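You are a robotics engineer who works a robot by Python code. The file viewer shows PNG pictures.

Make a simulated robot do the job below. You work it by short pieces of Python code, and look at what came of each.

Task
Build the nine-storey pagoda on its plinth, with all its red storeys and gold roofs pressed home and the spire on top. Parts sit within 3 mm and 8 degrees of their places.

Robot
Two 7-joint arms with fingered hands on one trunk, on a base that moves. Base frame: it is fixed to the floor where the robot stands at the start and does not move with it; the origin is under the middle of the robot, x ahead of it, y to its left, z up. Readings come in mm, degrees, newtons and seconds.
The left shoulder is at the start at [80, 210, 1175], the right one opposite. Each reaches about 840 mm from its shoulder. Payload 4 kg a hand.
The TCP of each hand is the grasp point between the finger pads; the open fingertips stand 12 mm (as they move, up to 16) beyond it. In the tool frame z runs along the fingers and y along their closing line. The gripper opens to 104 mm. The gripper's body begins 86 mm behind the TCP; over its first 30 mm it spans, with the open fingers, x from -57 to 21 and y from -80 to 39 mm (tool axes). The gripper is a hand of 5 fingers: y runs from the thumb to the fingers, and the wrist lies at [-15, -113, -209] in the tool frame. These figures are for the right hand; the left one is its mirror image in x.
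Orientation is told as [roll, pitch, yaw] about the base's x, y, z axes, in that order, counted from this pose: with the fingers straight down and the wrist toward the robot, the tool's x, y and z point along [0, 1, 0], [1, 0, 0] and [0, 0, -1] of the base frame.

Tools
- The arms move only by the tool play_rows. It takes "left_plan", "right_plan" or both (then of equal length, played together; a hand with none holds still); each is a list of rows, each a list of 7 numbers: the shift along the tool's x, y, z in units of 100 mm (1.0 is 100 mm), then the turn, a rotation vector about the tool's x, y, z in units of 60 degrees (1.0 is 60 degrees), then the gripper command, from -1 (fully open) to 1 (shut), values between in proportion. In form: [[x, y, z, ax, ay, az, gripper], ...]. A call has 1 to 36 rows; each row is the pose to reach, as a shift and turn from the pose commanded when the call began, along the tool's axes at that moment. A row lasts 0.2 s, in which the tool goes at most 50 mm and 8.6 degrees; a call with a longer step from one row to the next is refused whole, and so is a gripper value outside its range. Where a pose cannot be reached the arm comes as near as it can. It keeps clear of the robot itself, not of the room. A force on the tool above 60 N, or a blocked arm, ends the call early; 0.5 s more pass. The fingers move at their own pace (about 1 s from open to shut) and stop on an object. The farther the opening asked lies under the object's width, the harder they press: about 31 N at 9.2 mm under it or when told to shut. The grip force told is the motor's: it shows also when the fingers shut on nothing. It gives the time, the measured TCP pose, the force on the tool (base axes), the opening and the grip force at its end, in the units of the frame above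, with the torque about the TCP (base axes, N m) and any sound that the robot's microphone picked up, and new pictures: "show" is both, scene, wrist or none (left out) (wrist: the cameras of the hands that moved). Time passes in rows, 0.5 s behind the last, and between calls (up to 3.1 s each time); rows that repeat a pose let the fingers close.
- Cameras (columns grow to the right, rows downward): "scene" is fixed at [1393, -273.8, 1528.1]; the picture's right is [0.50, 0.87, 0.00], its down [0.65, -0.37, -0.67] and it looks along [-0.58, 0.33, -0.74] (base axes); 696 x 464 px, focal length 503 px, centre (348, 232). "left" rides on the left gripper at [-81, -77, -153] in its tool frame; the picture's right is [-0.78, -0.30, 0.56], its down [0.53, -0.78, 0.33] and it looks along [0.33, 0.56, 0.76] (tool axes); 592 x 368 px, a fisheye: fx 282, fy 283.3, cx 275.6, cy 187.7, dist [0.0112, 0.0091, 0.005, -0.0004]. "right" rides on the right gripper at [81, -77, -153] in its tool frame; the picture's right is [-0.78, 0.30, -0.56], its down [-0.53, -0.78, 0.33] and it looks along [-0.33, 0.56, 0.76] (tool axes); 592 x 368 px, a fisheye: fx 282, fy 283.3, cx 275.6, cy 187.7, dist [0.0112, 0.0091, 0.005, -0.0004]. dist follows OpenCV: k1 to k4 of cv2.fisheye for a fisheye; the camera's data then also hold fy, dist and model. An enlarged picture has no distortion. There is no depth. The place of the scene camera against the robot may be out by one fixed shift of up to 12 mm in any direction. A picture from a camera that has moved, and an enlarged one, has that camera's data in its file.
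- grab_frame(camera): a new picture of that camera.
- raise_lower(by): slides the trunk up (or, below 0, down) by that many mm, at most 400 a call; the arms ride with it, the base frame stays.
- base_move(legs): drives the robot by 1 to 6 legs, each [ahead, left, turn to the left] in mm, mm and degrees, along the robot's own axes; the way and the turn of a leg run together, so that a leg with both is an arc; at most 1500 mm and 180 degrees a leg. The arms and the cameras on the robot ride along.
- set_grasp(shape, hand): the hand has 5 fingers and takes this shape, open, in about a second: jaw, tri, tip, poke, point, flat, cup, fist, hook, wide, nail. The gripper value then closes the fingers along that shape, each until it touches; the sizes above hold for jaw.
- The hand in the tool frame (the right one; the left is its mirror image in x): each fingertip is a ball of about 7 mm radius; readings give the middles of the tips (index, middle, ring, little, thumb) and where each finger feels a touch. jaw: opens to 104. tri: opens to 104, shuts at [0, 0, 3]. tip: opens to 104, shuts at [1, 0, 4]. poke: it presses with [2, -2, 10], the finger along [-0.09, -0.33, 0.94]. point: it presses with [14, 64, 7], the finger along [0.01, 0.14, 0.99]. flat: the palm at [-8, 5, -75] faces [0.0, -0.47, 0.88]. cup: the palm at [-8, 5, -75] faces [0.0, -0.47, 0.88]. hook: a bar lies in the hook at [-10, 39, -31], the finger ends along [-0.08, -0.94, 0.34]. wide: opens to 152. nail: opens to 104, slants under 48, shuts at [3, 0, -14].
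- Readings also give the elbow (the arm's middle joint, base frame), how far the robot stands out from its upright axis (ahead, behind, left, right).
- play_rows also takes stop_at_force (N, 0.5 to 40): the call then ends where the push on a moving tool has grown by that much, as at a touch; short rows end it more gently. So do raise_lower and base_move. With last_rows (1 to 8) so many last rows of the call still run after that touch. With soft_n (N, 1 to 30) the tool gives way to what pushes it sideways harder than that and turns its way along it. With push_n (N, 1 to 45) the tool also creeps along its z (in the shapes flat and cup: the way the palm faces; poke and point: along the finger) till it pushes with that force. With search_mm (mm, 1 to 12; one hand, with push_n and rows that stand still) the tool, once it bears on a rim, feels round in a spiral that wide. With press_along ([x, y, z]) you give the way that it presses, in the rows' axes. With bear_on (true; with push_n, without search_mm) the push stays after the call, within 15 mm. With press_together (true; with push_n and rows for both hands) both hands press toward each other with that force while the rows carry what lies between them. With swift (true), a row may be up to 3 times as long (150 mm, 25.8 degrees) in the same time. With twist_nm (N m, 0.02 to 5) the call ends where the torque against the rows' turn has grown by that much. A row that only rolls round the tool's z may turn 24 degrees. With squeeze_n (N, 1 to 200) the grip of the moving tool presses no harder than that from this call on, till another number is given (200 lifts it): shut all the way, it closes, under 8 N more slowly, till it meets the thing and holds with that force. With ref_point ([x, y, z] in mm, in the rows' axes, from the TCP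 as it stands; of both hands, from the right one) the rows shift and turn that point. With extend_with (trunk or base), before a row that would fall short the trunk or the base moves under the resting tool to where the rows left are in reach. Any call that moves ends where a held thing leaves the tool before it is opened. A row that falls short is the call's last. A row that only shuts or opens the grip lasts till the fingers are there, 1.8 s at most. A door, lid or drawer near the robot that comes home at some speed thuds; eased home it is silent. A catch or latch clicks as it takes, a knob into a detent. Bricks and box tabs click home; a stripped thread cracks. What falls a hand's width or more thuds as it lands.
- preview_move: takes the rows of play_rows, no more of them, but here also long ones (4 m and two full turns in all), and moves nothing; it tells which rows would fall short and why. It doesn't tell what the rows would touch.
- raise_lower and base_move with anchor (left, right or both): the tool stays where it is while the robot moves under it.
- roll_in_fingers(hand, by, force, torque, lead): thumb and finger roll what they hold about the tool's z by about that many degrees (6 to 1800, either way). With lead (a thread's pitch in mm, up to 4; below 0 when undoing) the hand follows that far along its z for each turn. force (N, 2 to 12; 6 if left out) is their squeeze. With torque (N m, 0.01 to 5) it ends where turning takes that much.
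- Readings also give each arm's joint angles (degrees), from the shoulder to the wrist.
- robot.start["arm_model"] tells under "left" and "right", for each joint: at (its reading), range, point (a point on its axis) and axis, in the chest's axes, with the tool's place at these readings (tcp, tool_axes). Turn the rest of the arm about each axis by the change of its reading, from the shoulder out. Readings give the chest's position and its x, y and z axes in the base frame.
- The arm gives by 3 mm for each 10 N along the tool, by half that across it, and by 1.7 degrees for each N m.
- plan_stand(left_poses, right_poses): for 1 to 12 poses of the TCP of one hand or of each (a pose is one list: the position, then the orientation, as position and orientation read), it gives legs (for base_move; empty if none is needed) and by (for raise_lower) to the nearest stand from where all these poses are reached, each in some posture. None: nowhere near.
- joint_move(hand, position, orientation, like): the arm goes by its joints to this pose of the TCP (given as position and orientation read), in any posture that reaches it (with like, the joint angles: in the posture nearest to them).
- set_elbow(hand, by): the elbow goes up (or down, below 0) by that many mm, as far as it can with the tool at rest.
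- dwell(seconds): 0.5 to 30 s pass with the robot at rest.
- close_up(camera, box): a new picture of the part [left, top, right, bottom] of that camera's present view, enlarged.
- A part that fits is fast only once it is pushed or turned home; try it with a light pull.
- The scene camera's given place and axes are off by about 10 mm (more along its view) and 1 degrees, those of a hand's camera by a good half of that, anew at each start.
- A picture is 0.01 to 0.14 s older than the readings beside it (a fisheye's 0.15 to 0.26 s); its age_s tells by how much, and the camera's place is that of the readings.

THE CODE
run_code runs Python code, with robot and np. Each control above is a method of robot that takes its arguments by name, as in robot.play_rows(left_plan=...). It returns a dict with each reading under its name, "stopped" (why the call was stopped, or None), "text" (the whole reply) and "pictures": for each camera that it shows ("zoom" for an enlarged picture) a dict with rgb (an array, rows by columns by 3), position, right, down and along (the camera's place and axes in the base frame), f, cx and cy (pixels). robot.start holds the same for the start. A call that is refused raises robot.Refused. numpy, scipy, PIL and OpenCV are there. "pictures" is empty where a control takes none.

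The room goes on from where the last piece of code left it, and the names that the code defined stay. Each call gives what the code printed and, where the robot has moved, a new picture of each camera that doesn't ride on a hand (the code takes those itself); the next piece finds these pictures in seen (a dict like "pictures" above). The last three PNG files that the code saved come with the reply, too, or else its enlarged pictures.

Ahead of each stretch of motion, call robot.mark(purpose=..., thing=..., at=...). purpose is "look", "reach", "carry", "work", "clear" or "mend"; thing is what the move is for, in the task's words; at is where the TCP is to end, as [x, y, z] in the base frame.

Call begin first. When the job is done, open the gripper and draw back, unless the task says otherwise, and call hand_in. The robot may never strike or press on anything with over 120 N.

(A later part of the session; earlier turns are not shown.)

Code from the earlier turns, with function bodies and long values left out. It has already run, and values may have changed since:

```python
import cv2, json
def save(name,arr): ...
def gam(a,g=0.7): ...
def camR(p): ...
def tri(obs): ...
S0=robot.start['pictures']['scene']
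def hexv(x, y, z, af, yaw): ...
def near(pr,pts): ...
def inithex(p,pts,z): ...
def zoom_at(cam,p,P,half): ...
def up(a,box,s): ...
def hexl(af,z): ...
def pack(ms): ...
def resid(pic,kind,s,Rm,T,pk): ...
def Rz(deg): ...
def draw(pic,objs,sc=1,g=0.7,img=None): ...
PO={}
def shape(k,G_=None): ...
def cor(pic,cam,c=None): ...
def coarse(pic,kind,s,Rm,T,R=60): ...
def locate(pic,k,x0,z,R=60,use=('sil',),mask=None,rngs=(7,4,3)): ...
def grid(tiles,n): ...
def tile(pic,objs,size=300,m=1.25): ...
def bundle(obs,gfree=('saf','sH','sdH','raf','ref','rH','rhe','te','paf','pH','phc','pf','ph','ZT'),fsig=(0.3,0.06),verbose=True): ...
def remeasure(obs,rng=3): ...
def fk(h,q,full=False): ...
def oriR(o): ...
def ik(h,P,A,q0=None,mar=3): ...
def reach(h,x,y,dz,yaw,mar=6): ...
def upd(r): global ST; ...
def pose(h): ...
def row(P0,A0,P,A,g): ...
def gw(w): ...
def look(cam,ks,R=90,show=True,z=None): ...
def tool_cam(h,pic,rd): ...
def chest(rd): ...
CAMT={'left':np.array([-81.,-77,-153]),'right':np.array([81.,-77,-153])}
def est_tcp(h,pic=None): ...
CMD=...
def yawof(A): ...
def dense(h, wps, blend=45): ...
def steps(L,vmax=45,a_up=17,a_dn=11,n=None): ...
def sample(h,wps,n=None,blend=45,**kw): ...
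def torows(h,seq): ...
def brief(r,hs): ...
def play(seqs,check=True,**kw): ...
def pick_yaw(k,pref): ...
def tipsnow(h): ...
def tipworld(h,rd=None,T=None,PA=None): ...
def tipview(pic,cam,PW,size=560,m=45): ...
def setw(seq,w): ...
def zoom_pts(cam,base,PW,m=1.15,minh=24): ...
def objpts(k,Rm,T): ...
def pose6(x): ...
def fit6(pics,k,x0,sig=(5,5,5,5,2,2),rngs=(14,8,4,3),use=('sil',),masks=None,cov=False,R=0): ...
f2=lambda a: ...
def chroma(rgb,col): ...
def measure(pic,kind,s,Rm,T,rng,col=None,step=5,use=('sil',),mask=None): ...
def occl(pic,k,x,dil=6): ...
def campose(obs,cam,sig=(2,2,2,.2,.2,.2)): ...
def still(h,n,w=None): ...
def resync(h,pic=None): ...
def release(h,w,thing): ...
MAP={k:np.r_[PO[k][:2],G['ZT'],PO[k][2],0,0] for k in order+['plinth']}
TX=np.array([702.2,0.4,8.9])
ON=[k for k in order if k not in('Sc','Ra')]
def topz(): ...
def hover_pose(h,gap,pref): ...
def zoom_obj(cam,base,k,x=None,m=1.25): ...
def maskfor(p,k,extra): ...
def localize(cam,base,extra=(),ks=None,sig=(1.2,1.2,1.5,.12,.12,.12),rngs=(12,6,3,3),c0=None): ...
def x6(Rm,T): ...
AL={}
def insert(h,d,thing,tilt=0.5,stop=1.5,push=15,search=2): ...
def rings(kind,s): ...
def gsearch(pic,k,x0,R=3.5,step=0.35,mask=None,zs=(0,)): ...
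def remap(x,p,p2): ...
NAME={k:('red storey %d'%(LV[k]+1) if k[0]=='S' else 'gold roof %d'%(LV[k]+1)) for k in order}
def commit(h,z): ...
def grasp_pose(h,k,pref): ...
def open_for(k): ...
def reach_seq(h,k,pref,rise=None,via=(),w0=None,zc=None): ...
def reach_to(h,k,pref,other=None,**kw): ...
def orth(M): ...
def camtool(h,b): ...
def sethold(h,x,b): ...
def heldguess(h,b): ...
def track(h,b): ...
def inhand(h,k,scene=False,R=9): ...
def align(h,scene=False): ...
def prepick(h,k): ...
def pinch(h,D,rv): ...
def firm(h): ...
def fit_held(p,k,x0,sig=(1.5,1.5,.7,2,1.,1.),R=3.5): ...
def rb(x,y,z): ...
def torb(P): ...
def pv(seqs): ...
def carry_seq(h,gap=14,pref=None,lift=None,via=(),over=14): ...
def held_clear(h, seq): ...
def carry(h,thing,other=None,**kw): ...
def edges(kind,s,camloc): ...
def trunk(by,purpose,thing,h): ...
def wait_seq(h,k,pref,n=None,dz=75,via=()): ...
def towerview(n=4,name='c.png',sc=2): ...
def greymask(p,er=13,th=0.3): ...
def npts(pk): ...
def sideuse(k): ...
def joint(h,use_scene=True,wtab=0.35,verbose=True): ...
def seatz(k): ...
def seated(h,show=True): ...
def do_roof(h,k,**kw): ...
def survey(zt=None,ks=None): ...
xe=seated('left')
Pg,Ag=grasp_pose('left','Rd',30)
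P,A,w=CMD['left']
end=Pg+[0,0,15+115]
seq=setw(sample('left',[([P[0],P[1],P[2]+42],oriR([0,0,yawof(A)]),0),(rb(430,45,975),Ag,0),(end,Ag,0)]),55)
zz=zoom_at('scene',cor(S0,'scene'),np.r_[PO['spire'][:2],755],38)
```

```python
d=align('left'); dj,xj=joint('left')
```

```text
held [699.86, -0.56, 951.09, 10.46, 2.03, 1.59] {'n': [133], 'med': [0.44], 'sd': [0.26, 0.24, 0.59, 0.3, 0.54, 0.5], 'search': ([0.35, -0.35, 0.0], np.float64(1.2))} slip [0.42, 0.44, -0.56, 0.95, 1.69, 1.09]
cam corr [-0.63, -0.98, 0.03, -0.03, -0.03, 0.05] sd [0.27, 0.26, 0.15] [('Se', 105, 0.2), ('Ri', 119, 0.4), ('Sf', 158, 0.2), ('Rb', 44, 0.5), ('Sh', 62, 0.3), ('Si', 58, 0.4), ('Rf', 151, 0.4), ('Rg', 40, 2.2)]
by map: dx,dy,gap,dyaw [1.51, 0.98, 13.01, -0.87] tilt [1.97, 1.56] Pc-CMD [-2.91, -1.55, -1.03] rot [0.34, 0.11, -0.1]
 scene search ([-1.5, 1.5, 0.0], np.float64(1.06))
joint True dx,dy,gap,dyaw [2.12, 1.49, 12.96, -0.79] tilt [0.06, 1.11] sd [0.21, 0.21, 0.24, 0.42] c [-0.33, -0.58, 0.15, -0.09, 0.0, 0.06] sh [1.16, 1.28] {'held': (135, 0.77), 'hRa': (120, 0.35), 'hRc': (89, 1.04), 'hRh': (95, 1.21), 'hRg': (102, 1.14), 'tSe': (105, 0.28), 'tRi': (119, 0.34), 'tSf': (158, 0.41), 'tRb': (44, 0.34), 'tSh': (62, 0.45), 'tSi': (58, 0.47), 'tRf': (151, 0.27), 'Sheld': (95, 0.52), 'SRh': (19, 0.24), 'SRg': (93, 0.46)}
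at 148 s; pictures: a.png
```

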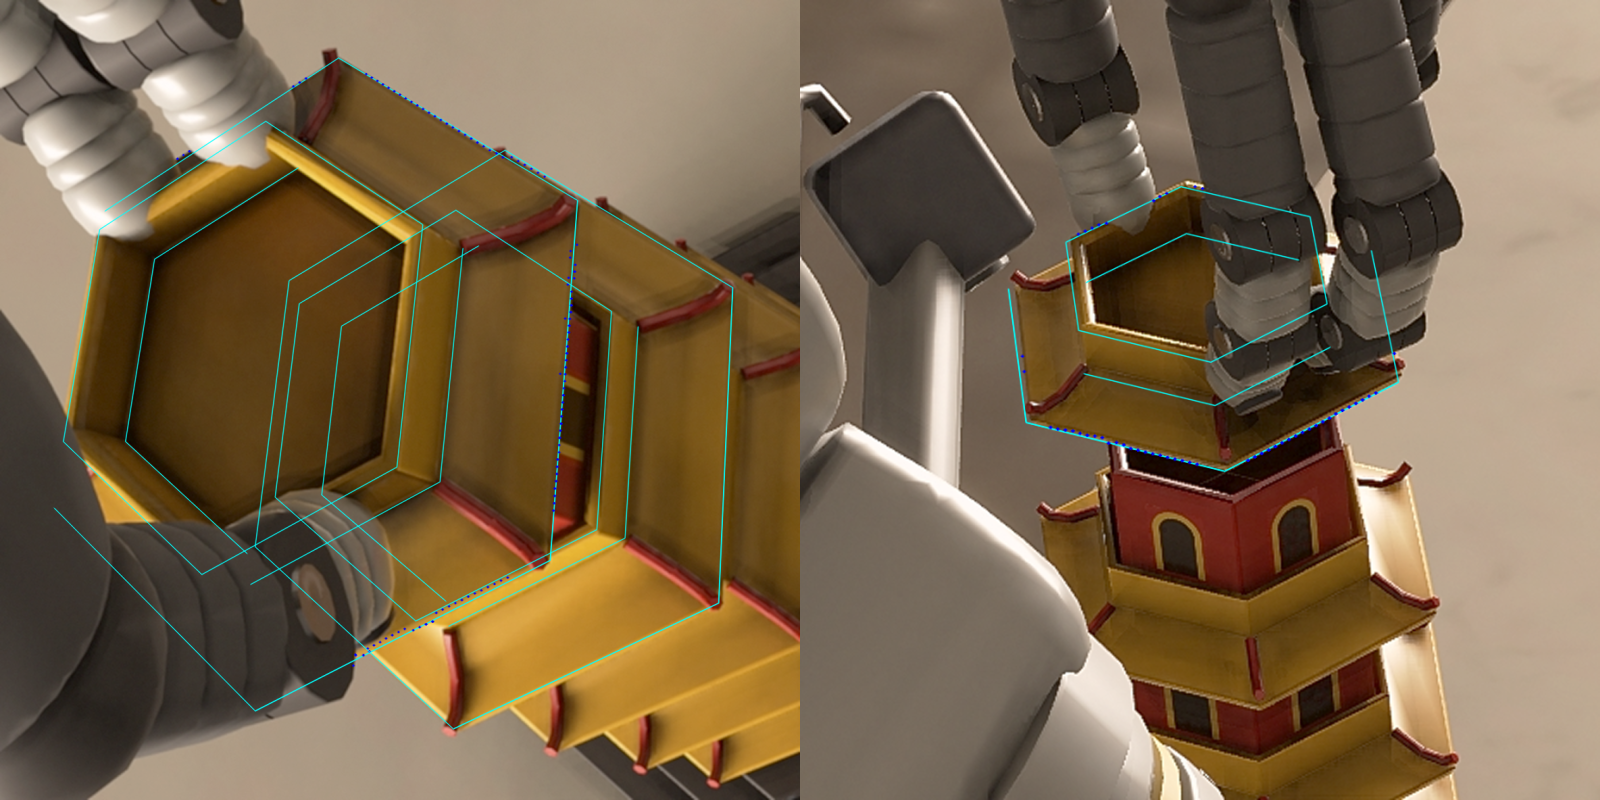

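```python
AL['x']=xj; d=np.array([1.9,1.15,13.0,-0.5])
r=insert('left',d,NAME['Rd'],tilt=0.3)
```

```text
t 149.6 stopped None []
  left [703.7, -0.1, 965.6] [-0.1, -0.2, 9.1] cmd [703.9   1.5 965.7] F [0.3, 0.3, 0.4] T [-0.02, 0.01, 0.0] w 35.2 gf 19.5 tips [[-8.6, 25.5, 4.0], [9.0, 24.8, 2.6], [-1.2, -28.2, 3.8]] q [-32.2, -4.7, -10.2, 123.7, -7.9, -82.4, 10.1] elb [336.7, 7.1, 1013.6]
  | left_touch: [[-9.6, 21.4, 3.6], [7.9, 19.7, 4.1], -, -, [-0.9, -22.9, 2.2]]
  | left joints allow a turn about the tool's z of: [240.0, -60.0]
t 151.8 stopped stopped in row 1 (left hand): it sank and bears again, or is held from two sides; the commanded pose is now the measured one [('heard', 'snap')]
  left [703.1, 0.9, 959.9] [-0.3, -0.2, 9.3] cmd [703.9   1.5 965.7] F [-3.3, -1.1, 3.3] T [0.02, 0.05, 0.03] w 35.5 gf 20.5 tips [[-8.9, 24.0, 4.2], [8.9, 23.7, 3.9], [-1.2, -28.2, 3.8]] q [-31.9, -5.3, -10.0, 123.0, -7.5, -81.1, 10.0] elb [330.4, 4.8, 1015.5]
  | left_mean force: [-1.68, 0.27, 7.21]
  | left_touch: [[-8.9, 20.1, 3.9], [7.8, 19.9, 4.4], -, -, [-1.4, -24.1, 3.6]]
  | right_mean force: [0.06, -0.07, -0.04]
  | left joints allow a turn about the tool's z of: [240.0, -60.0]
  | the left tool went since the first touch: [0.9, 0.1, -0.2]
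  | heard: snap
  | stopped in row 1 (left hand): it sank and bears again, or is held from two sides; the commanded pose is now the measured one
sank 5.7
at 152 s; pictures: scene
```

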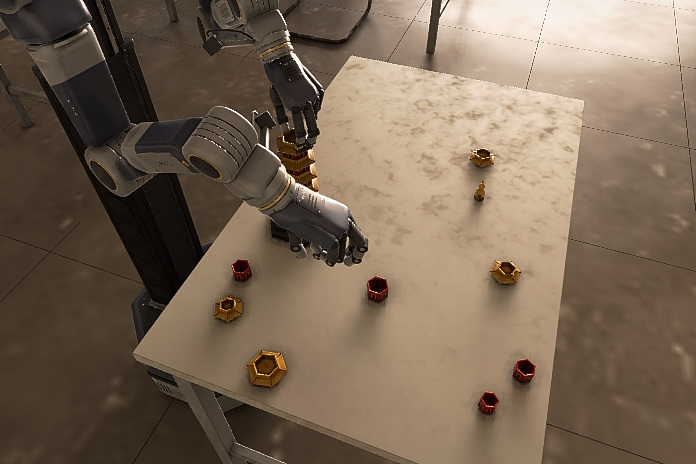

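```python
xe=seated('left')
```

```text
cam corr [-0.54, 0.53, 0.45, -0.02, 0.05, 0.17] sd [0.34, 0.37, 0.25] [('Se', 106, 0.2), ('Ri', 121, 0.4), ('Sf', 164, 0.3), ('Sh', 62, 0.3), ('Si', 60, 0.4), ('Rf', 156, 0.6), ('Rg', 36, 1.4)]
seated free [702.99, 1.1, 933.82, 11.09, -0.16, 0.36] [0.59] | on axis z 934.92 [1.62] depth 3.76 | TCP [702.41, 0.43, 960.36] map [702.88, 1.57, 958.3]
at 152 s; pictures: c.png
```

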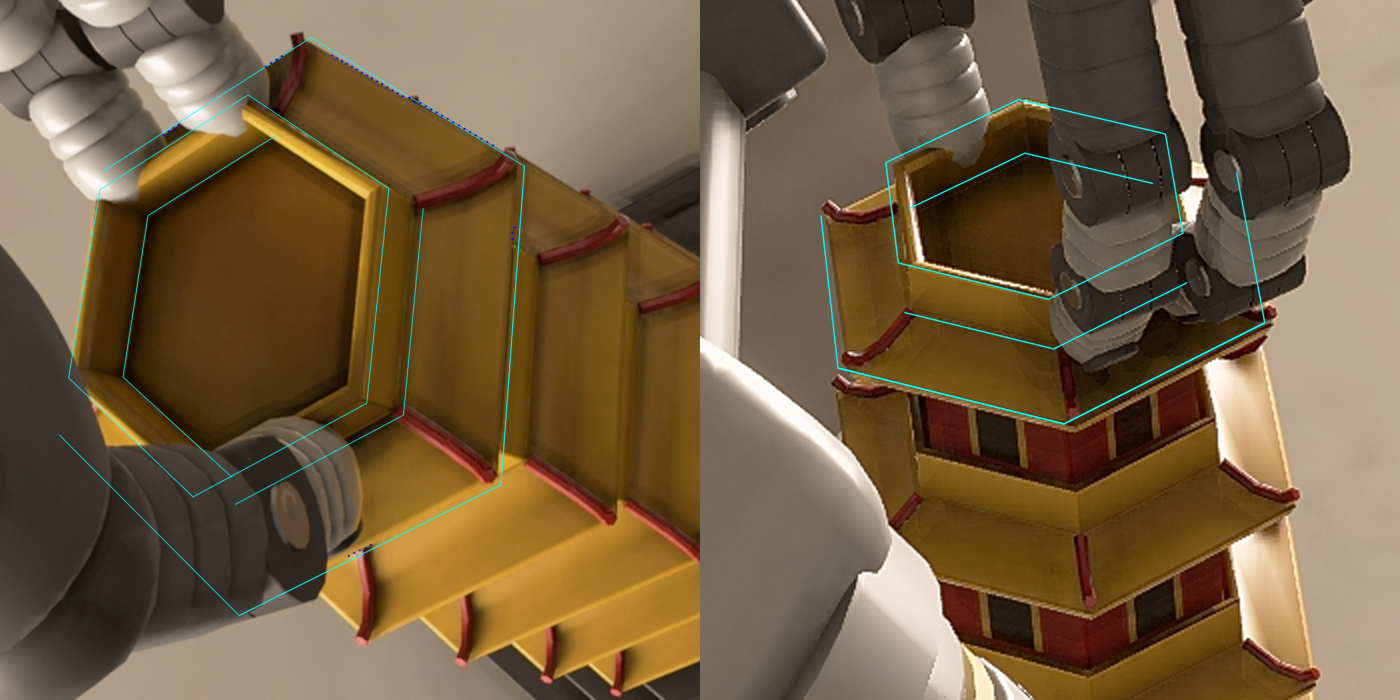

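```python
commit('left',xe[2])
release('left',54,NAME['Rd'])
def reach_seq(h,k,pref,rise=None,via=(),zc=None,hover=14):
    Pg,Ag=grasp_pose(h,k,pref); P,A,w=CMD[h]; wo=open_for(k)
    if abs(wo-w)<3.5: wo=w
    end=Pg+[0,0,hover]; wps=[]
    if rise: wps.append(([P[0],P[1],P[2]+rise],oriR([0,0,yawof(A)]),0))
    wps+=[(v,Ag,0) for v in via]
    if hover<60: wps.append(([Pg[0],Pg[1],zc or Pg[2]+75],Ag,0))
    wps.append((end,Ag,0))
    seq=sample(h,wps,a_dn=8); return [(p,a,w if (i<3 and rise) else wo) for i,(p,a,_) in enumerate(seq)],Pg
CMD['right'][0]=CMD['right'][0]+[1.5,0.7,-2.5]
sl,_=reach_seq('left','Rb',40,rise=42,via=[rb(420,90,995)],hover=80)
r=reach_to('right','Se',60,other={'left':sl})
```

```text
t 154.2 stopped None []
  left [703.1, 0.5, 960.3] [-0.3, -0.2, 9.2] cmd [702.9   1.6 958.3] F [-0.2, 0.5, 0.3] T [0.0, 0.03, -0.02] w 53.7 gf 0.0 tips [[-9.5, 34.4, 4.4], [8.6, 34.2, 3.8], [0.0, -35.3, 2.7]] q [-31.9, -5.5, -10.0, 123.2, -7.6, -81.0, 10.1] elb [329.8, 7.6, 1012.8]
  | left_mean force: [-0.59, 0.1, 0.12]
  | right_mean force: [-0.06, 0.07, 0.08]
  | left joints allow a turn about the tool's z of: [240.0, -60.0]
t 158.6 stopped None []
  right [949.1, 43.1, 767.3] [-0.1, -0.3, 67.0] cmd [950.2  41.8 769. ] F [0.4, 0.0, 1.3] T [-0.01, 0.0, 0.01] w 55.2 gf 0.0 tips [[9.0, 34.1, 3.9], [-9.1, 35.2, 4.2], [-0.1, -35.3, 3.2]] q [-2.8, 16.7, 0.4, 62.2, 20.7, -46.1, -35.3] elb [694.1, -269.9, 1017.9]
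  left [744.0, 472.4, 833.2] [-0.3, -0.2, 42.6] cmd [741.1 474.1 831.3] F [0.2, -0.7, -0.3] T [0.01, -0.04, 0.02] w 45.8 gf 0.1 tips [[-7.6, 30.1, 4.3], [8.8, 30.6, 3.5], [0.3, -31.0, 2.6]] q [10.9, 40.6, 13.5, 41.4, 5.4, -46.1, -23.4] elb [499.0, 143.7, 1068.3]
  | left joints allow a turn about the tool's z of: [40.0, -70.0]
  | right joints allow a turn about the tool's z of: [120.0, -70.0]
at 159 s; pictures: scene
```

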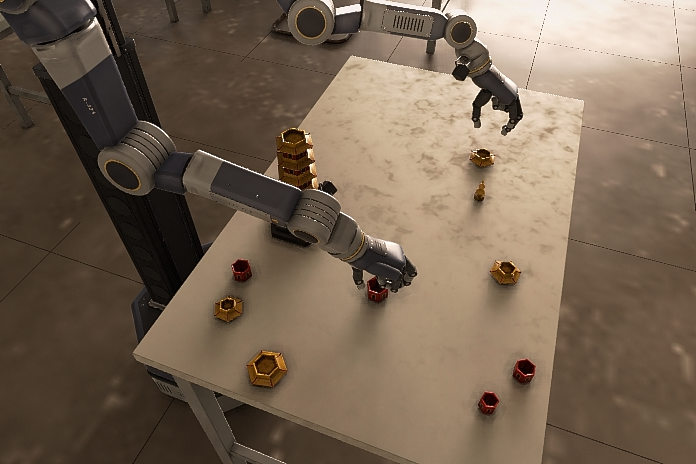

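```python
sv=survey(); zt=towerview(6,'a.png'); D,rv=prepick('right','Se'); print(np.degrees(rv))
```

```text
Ra [701.69, 0.32, 785.5, 8.75] toward cam -0.5 right -0.27 [5] [1.96] 2.64
Rc [702.28, 0.62, 823.9, 8.73] toward cam -0.06 right 0.23 [12] [0.06] 1.48
Rh [703.16, 0.31, 861.7, 8.93] toward cam 0.87 right 0.27 [93] [0.17] 0.63
Rg [703.31, 0.3, 898.59, 10.36] toward cam 1.01 right 0.32 [90] [0.15] 0.66
Rd [703.43, 0.3, 934.67, 10.66] toward cam 1.13 right 0.36 [119] [0.21] 0.63
cam corr [0.11, 0.05, 1.08, 0.03, -0.01, -0.09] sd [0.26, 0.29, 0.26] [('Sh', 19, 0.7), ('Re', 112, 0.8), ('Se', 193, 0.1)]
roof [949.56, 40.39, 726.38, 6.5, -0.01, -0.0] [0.13] to go [-1.7, -1.19, -13.54] Pc-CMD [1.03, 0.82, 0.3] rot [0.17, -0.31, 0.46] tips [[8.6, 34.7, 5.0], [-9.4, 35.9, 5.0], [-0.9, -35.3, 4.0]]
[-0.2  0.3 -0.5]
at 159 s; pictures: scene, a.png, b.png
```

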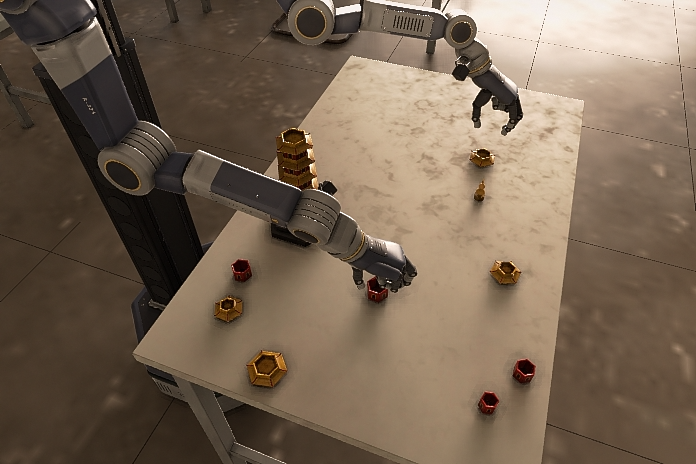

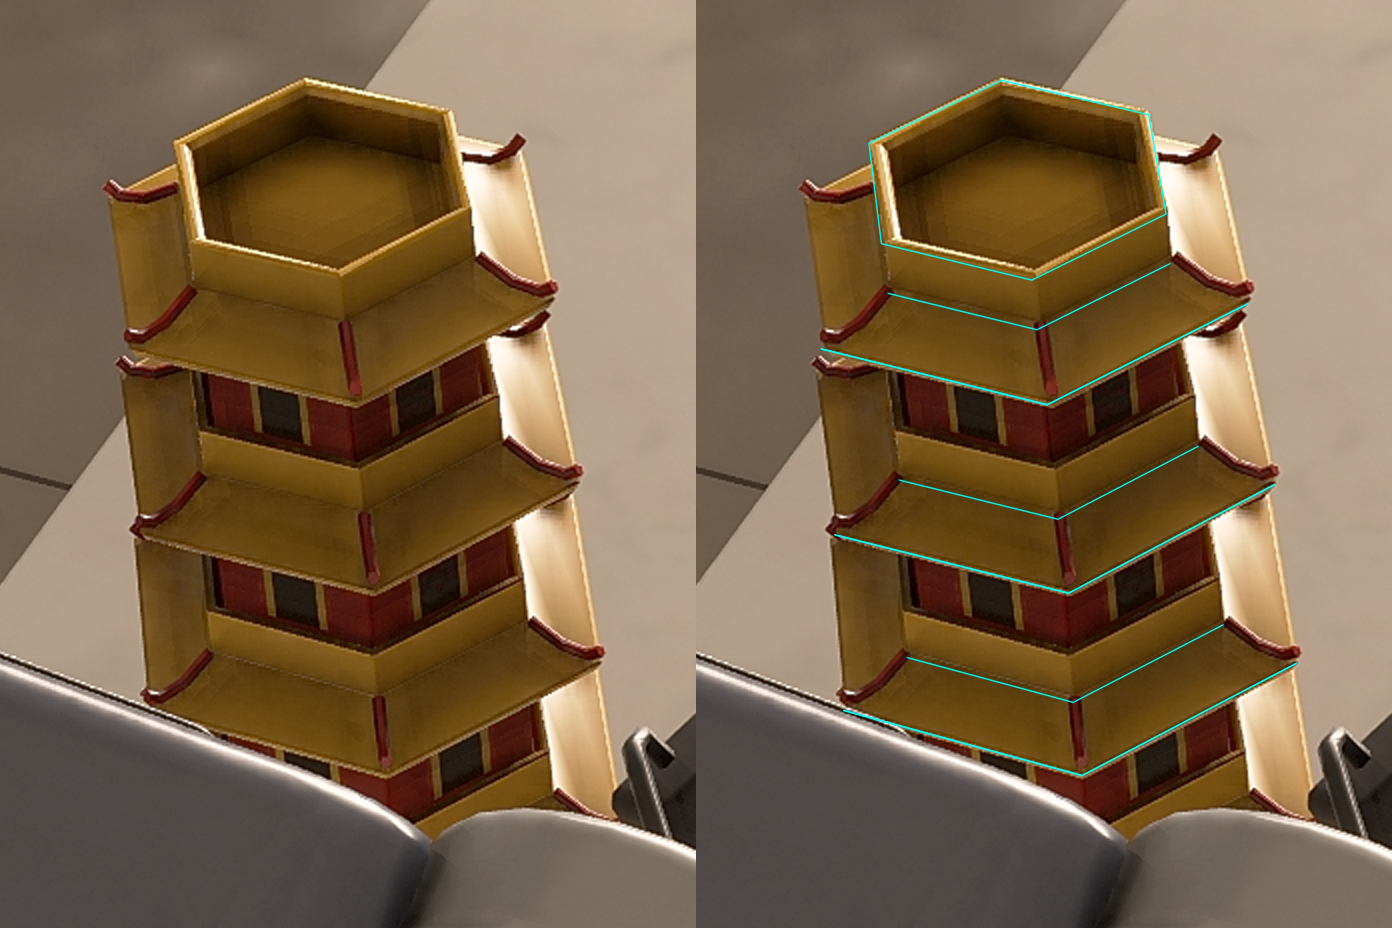

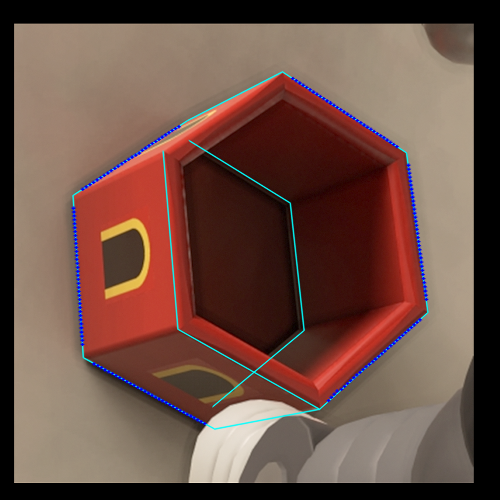

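```python
MAP['Rg'][[0,1,3]]=[702.6,0.45,10.3]; MAP['Rd'][[0,1,3]]=[702.7,0.5,10.6]; MAP['Sb'][[0,1,3]]=[702.65,0.5,10.4]; MAP['Rh'][0]=702.45; TX[:]=[702.7,0.5,10.1]
r=pinch('right',D,rv); x=inhand('right','Se')
assert firm('right')
r=carry('right',NAME['Se'],lift=900,via=[rb(430,-70,1000)])
```

```text
t 161.5 stopped None []
  right [949.2, 42.5, 755.1] [0.0, 0.3, 66.5] cmd [948.5  40.6 755.4] F [0.0, -0.1, 0.3] T [-0.05, 0.01, 0.01] w 30.6 gf 20.0 tips [[9.3, 22.1, 4.0], [-9.2, 23.4, 3.1], [0.2, -24.9, 3.0]] q [-3.0, 17.0, 0.4, 59.5, 20.7, -44.0, -35.2] elb [697.0, -269.7, 1017.1]
  | left_mean force: [-0.01, 0.11, 0.15]
  | right_mean force: [0.0, 0.31, 0.24]
  | right_touch: [[8.9, 17.5, 4.2], [-8.2, 18.4, 3.1], -, -, [-0.6, -19.9, 3.7]]
  | right joints allow a turn about the tool's z of: [120.0, -70.0]
in hand Se [949.01, 41.11, 727.29, 7.5, -1.18, -0.17] {'n': [152], 'med': [0.16], 'sd': [0.12, 0.09, 0.22, 0.31, 0.4, 0.62]} moved [-0.55, 0.72, 0.92, 0.99, -1.17, -0.16] ([0.0, 1.5, 0.0], np.float64(1.23))
 tool T [-0.35, 0.06, 28.01] Pc-CMD [0.23, 0.76, -0.14] rot [-0.12, -0.25, 0.36]
hover [702.3   0.6 996.8] clear 14.0
t 164.6 stopped None []
  right [701.1, -1.1, 994.2] [-0.1, -0.1, 69.6] cmd [702.3   0.6 996.8] F [-0.1, 0.4, -0.2] T [0.01, 0.03, 0.03] w 30.6 gf 20.1 tips [[9.3, 22.1, 4.0], [-9.2, 22.1, 3.2], [0.8, -24.3, 2.6]] q [-24.4, -1.3, -18.0, 127.7, -7.8, -89.8, 9.5] elb [638.6, -341.1, 1009.3]
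  | right_touch: [[8.8, 17.6, 3.9], [-9.3, 17.2, 2.6], -, -, [1.0, -20.0, 3.1]]
  | right joints allow a turn about the tool's z of: [50.0, -240.0]
at 165 s; pictures: scene, b.png
```

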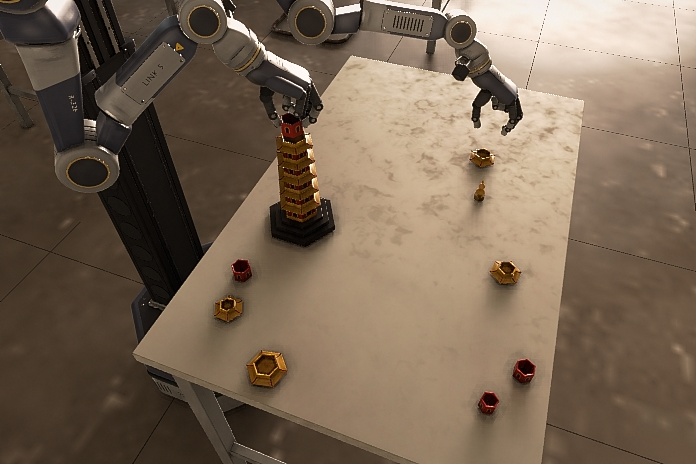

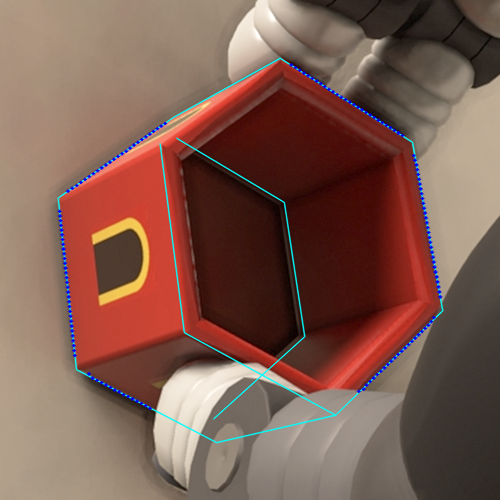

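```python
d=align('right'); dj,xj=joint('right')
```

```text
held [701.73, -0.08, 967.18, 9.57, -1.89, 0.67] {'n': [154], 'med': [0.28], 'sd': [0.16, 0.11, 0.24, 0.4, 0.32, 0.25], 'search': ([-0.7, -0.35, 0.0], np.float64(1.48))} slip [-0.74, -0.25, -0.32, -0.94, -1.03, 1.27]
cam corr [2.67, 0.31, -2.76, 0.03, -0.01, 0.13] sd [0.43, 0.29, 0.37] [('Rb', 79, 0.7), ('Rg', 58, 0.7), ('Rd', 104, 0.3)]
by map: dx,dy,gap,dyaw [-0.04, 2.12, 15.95, 0.45] tilt [-1.99, 0.61] Pc-CMD [-0.39, -0.34, -1.26] rot [0.01, -0.33, 0.41]
 scene search ([3.3, -0.9, 0.0], np.float64(1.16))
joint True dx,dy,gap,dyaw [-0.32, 1.57, 13.83, 0.56] tilt [-0.9, 0.58] sd [0.13, 0.14, 0.16, 0.48] c [2.34, 0.17, -1.87, 0.13, 0.1, -0.04] sh [0.44, 1.54] {'held': (152, 0.44), 'hRc': (75, 2.14), 'hRh': (85, 1.25), 'hRg': (109, 1.24), 'hRd': (157, 1.92), 'tRb': (79, 1.84), 'Sheld': (72, 0.3), 'SRg': (104, 0.11), 'SRd': (123, 0.12)}
at 165 s; pictures: a.png
```

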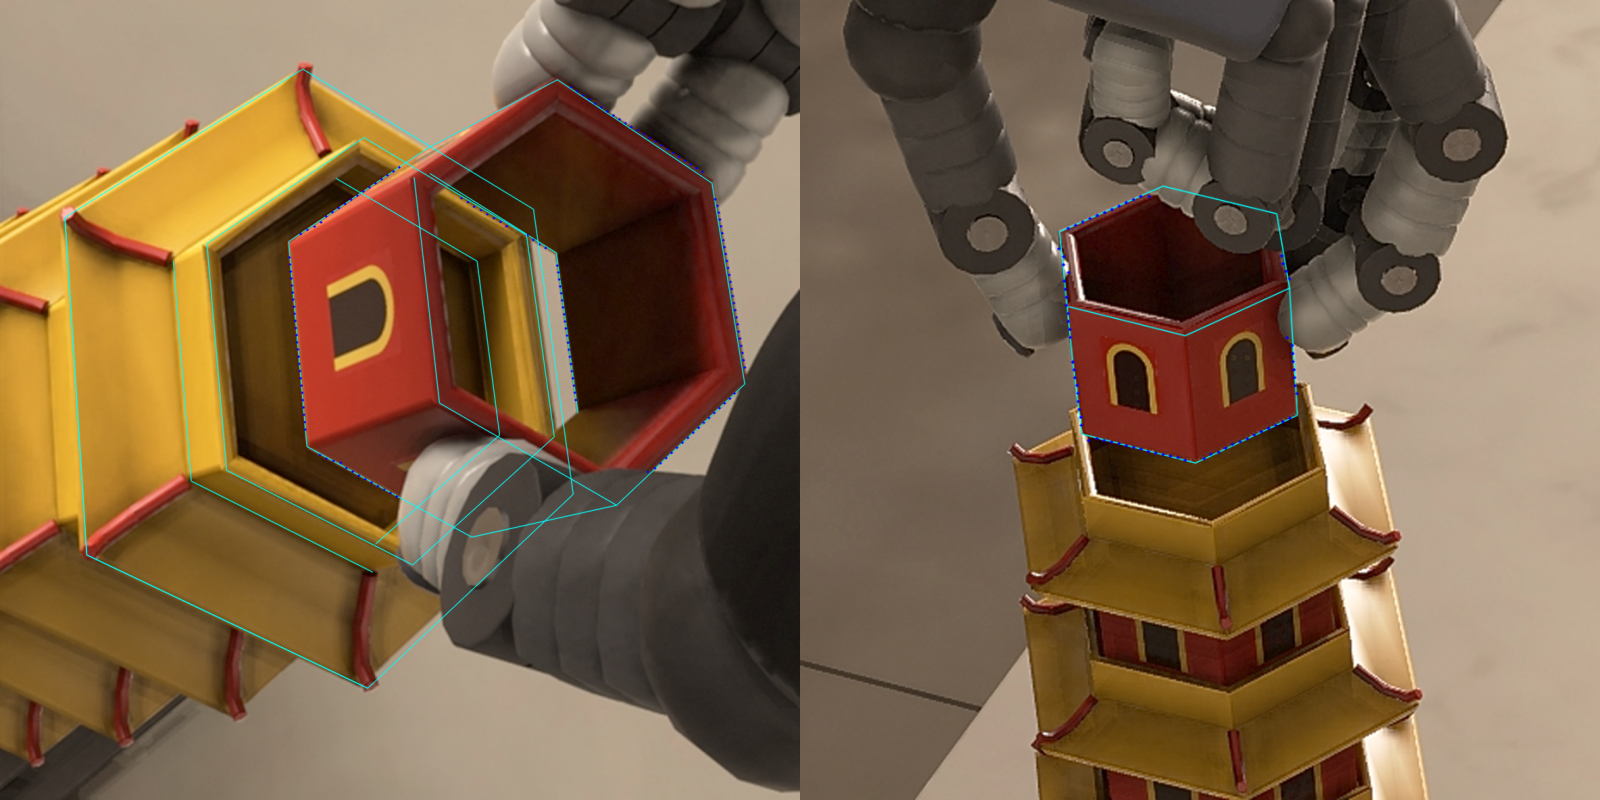

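```python
AL['x']=xj; d=0.85*dj+0.15*d; d[2]=13.6
r=insert('right',d,NAME['Se'],tilt=0.5)
```

```text
t 165.6 stopped None []
  right [700.6, 2.5, 983.6] [-0.3, -0.5, 70.0] cmd [701.9   2.  984.7] F [0.5, 0.3, 0.1] T [0.05, -0.02, 0.01] w 30.6 gf 19.9 tips [[9.3, 22.1, 4.0], [-9.2, 22.1, 3.2], [0.8, -24.3, 2.6]] q [-24.2, -3.6, -17.8, 126.5, -8.1, -85.9, 8.9] elb [633.4, -351.7, 1011.7]
  | right_touch: [[9.1, 17.5, 4.3], [-8.8, 18.2, 3.4], -, -, [0.8, -20.6, 3.0]]
  | right joints allow a turn about the tool's z of: [50.0, -240.0]
t 167.7 stopped stopped in row 1 (right hand): it sank and bears again, or is held from two sides; the commanded pose is now the measured one [('heard', 'snap')]
  right [701.8, 1.9, 973.5] [0.2, -0.1, 69.8] cmd [701.9   2.  984.7] F [-1.5, -0.4, 4.0] T [-0.08, 0.03, -0.02] w 31.2 gf 20.1 tips [[8.4, 20.7, 3.6], [-9.2, 22.1, 3.2], [0.0, -25.8, 3.2]] q [-23.9, -4.4, -17.4, 125.2, -7.5, -84.2, 8.7] elb [631.1, -357.5, 1010.5]
  | left_mean force: [0.24, -0.01, 0.0]
  | right_mean force: [-0.16, -0.13, 5.94]
  | right_touch: [[9.4, 16.9, 3.6], [-8.1, 16.9, 3.2], -, -, [0.3, -20.8, 2.2]]
  | right joints allow a turn about the tool's z of: [60.0, -240.0]
  | the right tool went since the first touch: [0.2, 0.9, -0.3]
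  | heard: snap
  | stopped in row 1 (right hand): it sank and bears again, or is held from two sides; the commanded pose is now the measured one
sank 10.1
at 168 s; pictures: scene
```

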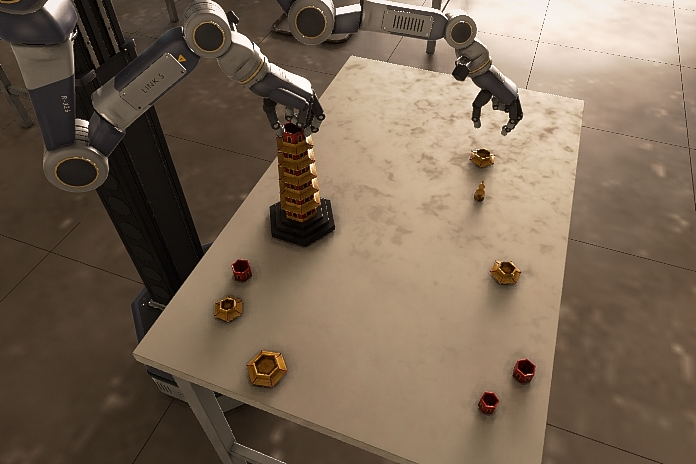

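```python
xe=seated('right')
```

```text
cam corr [1.06, 1.16, -0.03, 0.03, 0.02, 0.11] sd [0.61, 0.37, 0.55] [('Rb', 81, 0.6), ('Rg', 60, 0.5), ('Rd', 60, 0.3)]
seated free [702.89, 0.55, 946.81, 10.32, -0.26, -0.01] [0.36] | on axis z 947.03 [0.31] depth 7.72 | TCP [701.01, 1.35, 974.26] map [702.64, 1.08, 975.25]
at 168 s; pictures: c.png
```

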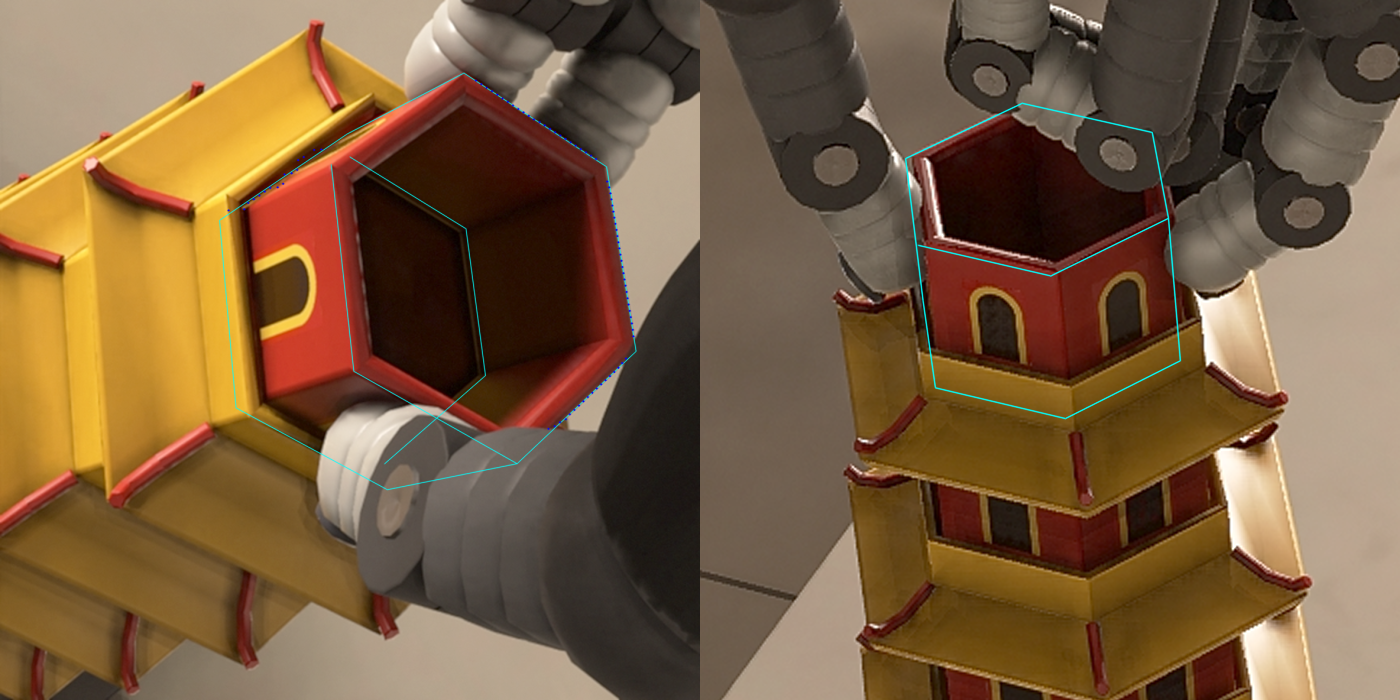

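```python
commit('right',xe[2])
release('right',51,NAME['Se'])
for pref in (80,20):
    seq,Pg=reach_seq('right','Ri',pref,rise=42,via=[rb(360,-110,1010)]); print(pref,len(seq),pv({'right':seq}))
seq,Pg=reach_seq('right','Ri',80,rise=42,via=[rb(360,-110,1010)])
r=reach_to('right','Ri',80 if 'every' in pv({'right':seq}) else 20,rise=42,via=[rb(360,-110,1010)])
```

```text
t 169.2 stopped None []
  right [701.3, 2.7, 972.0] [0.2, -0.1, 69.9] cmd [702.6   1.1 975.2] F [-0.2, 0.3, 0.0] T [0.03, -0.01, -0.02] w 50.9 gf 0.1 tips [[8.3, 31.6, 4.0], [-8.9, 32.5, 3.2], [-0.2, -32.6, 2.4]] q [-23.9, -4.6, -17.4, 125.0, -7.5, -83.7, 8.6] elb [632.7, -354.4, 1012.4]
  | left_mean force: [-0.06, -0.15, -0.04]
  | right_mean force: [-0.23, -0.3, 1.16]
  | right joints allow a turn about the tool's z of: [60.0, -240.0]
80 15 every row is in reach
20 18 every row is in reach
t 172.7 stopped None []
  right [990.8, -205.5, 763.3] [0.1, -0.1, 81.8] cmd [ 991.5 -207.9  766.5] F [-0.3, 0.1, -1.3] T [0.0, 0.02, 0.01] w 50.9 gf 0.0 tips [[8.3, 31.6, 4.0], [-8.9, 32.5, 3.2], [-0.2, -32.6, 2.4]] q [22.4, 13.3, 24.3, 66.3, 32.5, -79.4, -94.9] elb [692.2, -292.4, 1014.4]
  | right joints allow a turn about the tool's z of: [240.0, -110.0]
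at 173 s; pictures: scene
```

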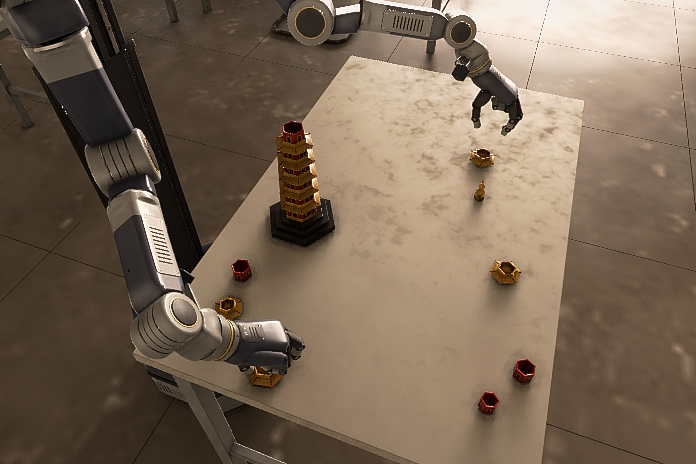

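```python
r=do_roof('right','Ri',lift=880,via=[rb(365,-115,1020)])
```

```text
cam corr [2.93, 0.22, -0.64, 0.03, 0.01, -0.1] sd [0.12, 0.24, 0.1] [('Sf', 145, 0.9), ('Sh', 86, 0.4), ('Si', 86, 0.6), ('Rf', 166, 0.1), ('Ri', 124, 0.1)]
roof [991.25, -209.38, 726.38, 21.78, 0.01, -0.0] [0.09] to go [-1.78, -1.92, -12.12] Pc-CMD [-0.45, 1.89, -3.93] rot [0.12, -0.01, 0.2] tips [[8.5, 34.0, 6.5], [-8.7, 34.5, 5.5], [0.1, -30.4, 6.5]]
t 174.8 stopped None []
  right [989.4, -208.4, 752.1] [0.1, -0.1, 81.8] cmd [ 989.7 -209.8  754.4] F [0.5, -0.1, 0.3] T [0.01, 0.0, -0.01] w 36.8 gf 20.2 tips [[9.1, 24.4, 4.2], [-8.8, 23.1, 3.9], [-0.8, -26.5, 3.3]] q [22.9, 13.4, 24.5, 64.0, 32.7, -77.9, -96.7] elb [691.8, -290.1, 1013.1]
  | left_mean force: [0.08, -0.1, 0.32]
  | right_mean force: [0.09, -0.13, 0.3]
  | right_touch: [[8.6, 19.2, 4.0], [-9.1, 21.0, 6.0], -, -, [0.5, -20.4, 2.6]]
  | right joints allow a turn about the tool's z of: [230.0, -110.0]
in hand Ri [987.97, -207.64, 726.3, 22.47, 0.06, 0.44] {'n': [82], 'med': [0.05], 'sd': [0.24, 0.3, 0.63, 0.35, 0.53, 0.56]} moved [-3.27, 1.75, -0.08, 0.69, 0.05, 0.44] ([-3.0, 1.5, 0.0], np.float64(1.19))
 tool T [0.64, 0.06, 26.39] Pc-CMD [-1.06, 1.89, -1.67] rot [0.43, 0.1, 0.37]
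hover [ 703.3    0.2 1014.3] clear 14.0
t 178.5 stopped None []
  right [702.2, 2.0, 1012.8] [0.0, -0.1, 69.7] cmd [ 703.3    0.2 1014.3] F [0.7, 0.8, 0.0] T [0.0, -0.02, 0.01] w 32.9 gf 20.2 tips [[7.9, 23.7, 4.3], [-8.8, 23.1, 3.9], [-0.3, -26.0, 2.6]] q [-24.5, 2.4, -17.9, 128.8, -6.7, -94.5, 9.6] elb [647.1, -324.0, 1011.6]
  | right_touch: [[8.3, 18.8, 4.1], [-9.0, 19.8, 3.7], -, -, [-0.5, -19.4, 3.2]]
  | right joints allow a turn about the tool's z of: [40.0, -240.0]
at 178 s; pictures: scene, b.png
```

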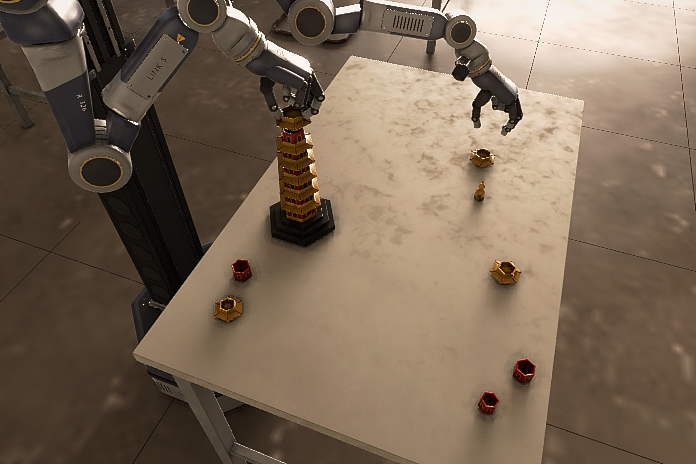

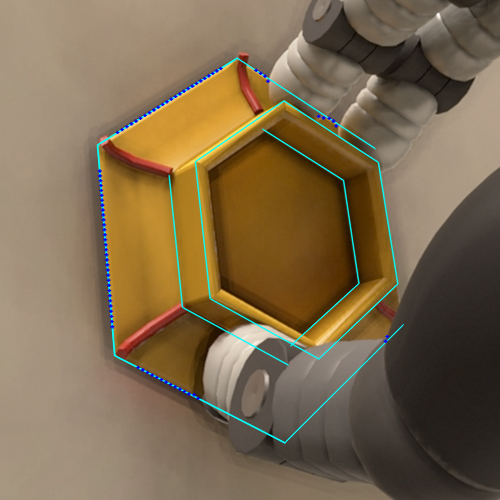

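```python
d=align('right'); dj,xj=joint('right')
```

```text
held [703.05, 2.71, 985.04, 10.4, -0.85, 0.54] {'n': [139], 'med': [0.09], 'sd': [0.22, 0.22, 0.55, 0.28, 0.49, 0.42], 'search': ([1.05, 0.7, 0.0], np.float64(1.33))} slip [0.98, 0.61, -0.16, 0.08, -0.77, 0.23]
cam corr [-0.86, 0.37, 0.08, -0.06, -0.1, -0.12] sd [0.44, 0.53, 0.87] [('Rb', 78, 0.3), ('Rd', 50, 2.6), ('Se', 46, 0.6)]
by map: dx,dy,gap,dyaw [0.03, -2.16, 10.63, -0.21] tilt [-0.71, 0.5] Pc-CMD [-0.66, 1.56, -2.74] rot [0.09, -0.07, 0.22]
 scene search ([-3.0, 1.2, 0.0], np.float64(1.07))
joint True dx,dy,gap,dyaw [-0.26, -1.96, 13.66, -0.27] tilt [-0.73, 0.87] sd [0.17, 0.14, 0.17, 0.32] c [1.82, -0.94, -1.73, 0.11, 0.13, -0.02] sh [0.53, 1.5] {'held': (161, 0.31), 'hRc': (73, 0.76), 'hRh': (82, 0.31), 'hRg': (108, 0.61), 'hRd': (125, 0.57), 'tRb': (78, 1.37), 'Sheld': (117, 0.23), 'SRg': (32, 0.11), 'SRd': (123, 0.16)}
at 178 s; pictures: a.png
```

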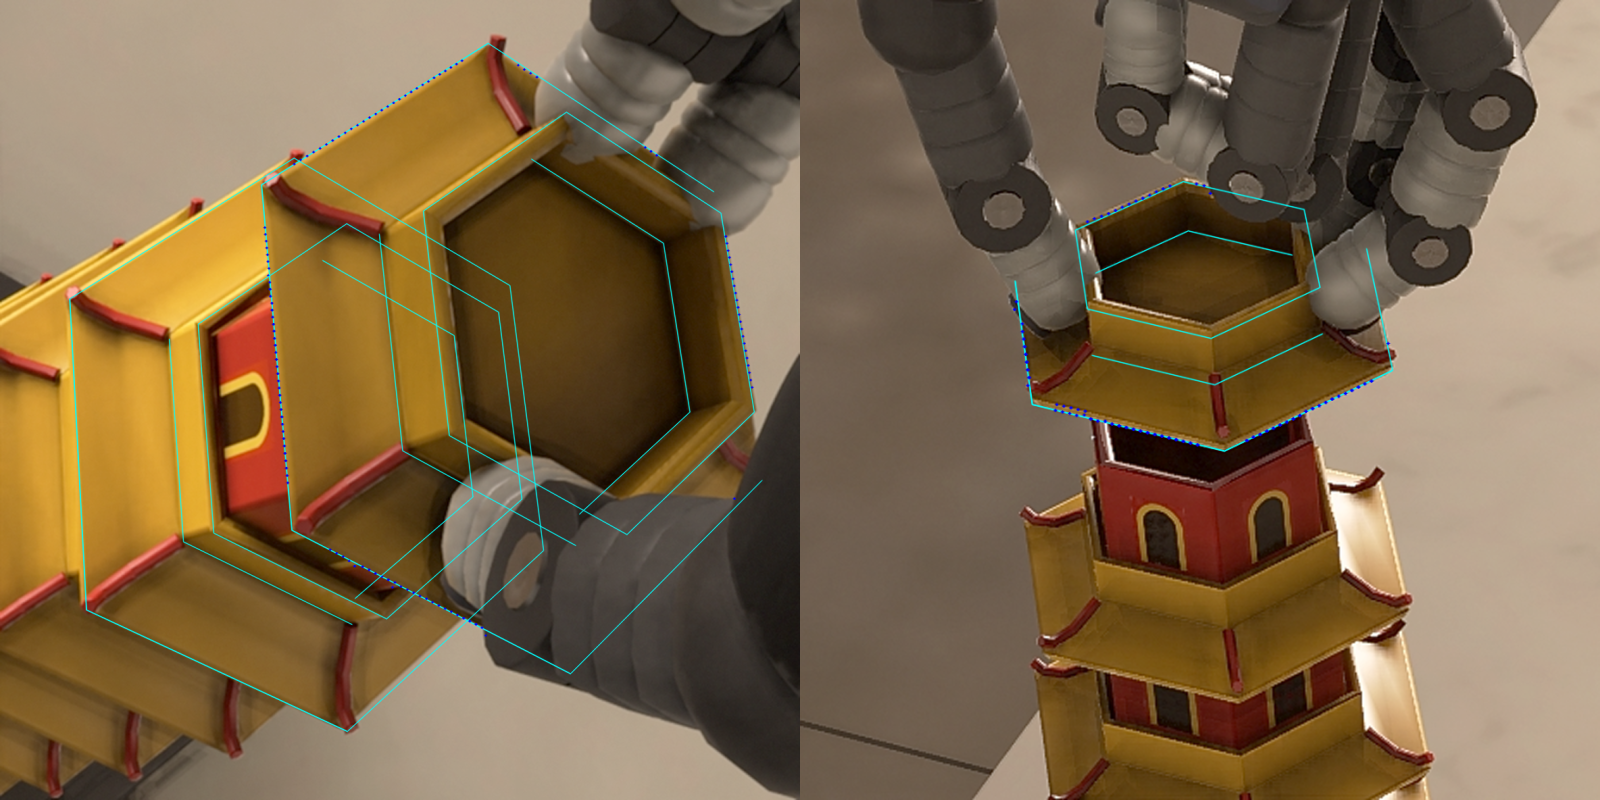

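```python
AL['x']=xj; d=dj
r=insert('right',d,NAME['Ri'],tilt=0.3)
```

```text
t 179.5 stopped None []
  right [702.2, -0.3, 1000.2] [0.0, -0.6, 69.3] cmd [ 702.9   -1.8 1002.2] F [0.5, -0.1, 0.7] T [0.02, 0.01, 0.03] w 32.9 gf 19.9 tips [[7.9, 23.7, 4.3], [-8.8, 23.1, 3.9], [-0.3, -26.0, 2.6]] q [-24.4, -0.9, -17.9, 128.4, -7.8, -90.6, 9.6] elb [640.8, -339.6, 1009.8]
  | right_touch: [[8.1, 19.2, 3.4], [-9.2, 19.7, 4.3], -, -, [0.2, -20.0, 2.7]]
  | right joints allow a turn about the tool's z of: [50.0, -240.0]
t 181.4 stopped stopped in row 1 (right hand): it sank and bears again, or is held from two sides; the commanded pose is now the measured one [('heard', 'snap')]
  right [702.7, 1.3, 994.6] [-0.3, -1.9, 69.6] cmd [ 702.9   -1.8 1002.2] F [-0.9, -1.2, 2.2] T [-0.07, 0.0, -0.01] w 32.4 gf 20.0 tips [[9.2, 23.4, 4.0], [-7.4, 23.6, 3.5], [-0.3, -26.0, 2.6]] q [-24.3, -2.9, -17.8, 128.2, -8.5, -87.0, 9.1] elb [635.5, -348.5, 1012.2]
  | left_mean force: [-0.03, 0.2, -0.04]
  | right_mean force: [-0.63, 0.11, 6.59]
  | right_touch: [[9.3, 19.3, 3.7], [-8.2, 20.0, 5.8], -, -, [0.4, -20.1, 3.1]]
  | right joints allow a turn about the tool's z of: [50.0, -240.0]
  | the right tool went since the first touch: [0.8, 0.8, -0.1]
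  | heard: snap
  | stopped in row 1 (right hand): it sank and bears again, or is held from two sides; the commanded pose is now the measured one
sank 5.6
at 181 s; pictures: scene
```

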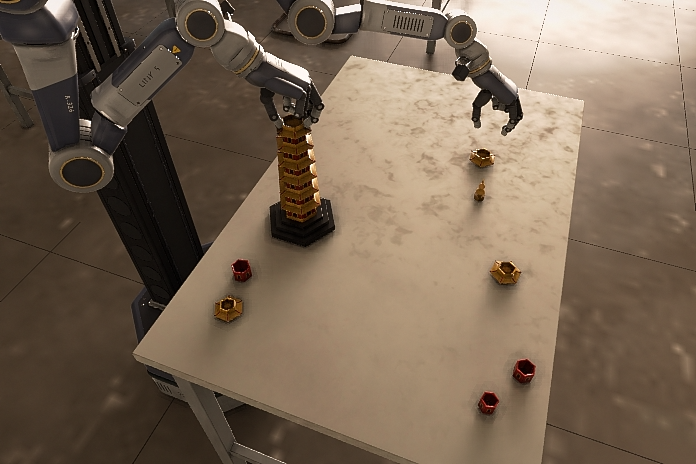

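```python
xe=seated('right')
for pref in (20,80):
    seq,Pg=reach_seq('right','Sf',pref,rise=42,via=[rb(335,-130,1025),rb(320,-185,930)]); print(pref,len(seq),pv({'right':seq}))
    A=grasp_pose('right','Sf',pref)[1]; print(' camera',torb(Pg+A@CAMT['right']),'wrist',torb(Pg+A@np.array([-15,-113,-209])))
```

```text
cam corr [0.95, 0.79, -1.8, 0.12, -0.11, 0.03] sd [0.71, 0.59, 0.89] [('Rb', 79, 0.3), ('Rd', 50, 0.5)]
seated free [701.64, 0.1, 971.66, 10.66, -0.05, 0.78] [0.46] | on axis z 970.41 [0.48] depth 3.54 | TCP [702.13, 0.95, 995.08] map [702.19, -0.08, 996.15]
20 17 every row is in reach
 camera [228.  -79.3 908. ] wrist [ 162.2 -157.9  964. ]
80 14 every row is in reach
 camera [ 162.3 -168.4  908. ] wrist [ 197.5 -264.8  964. ]
at 181 s; pictures: scene, c.png
```

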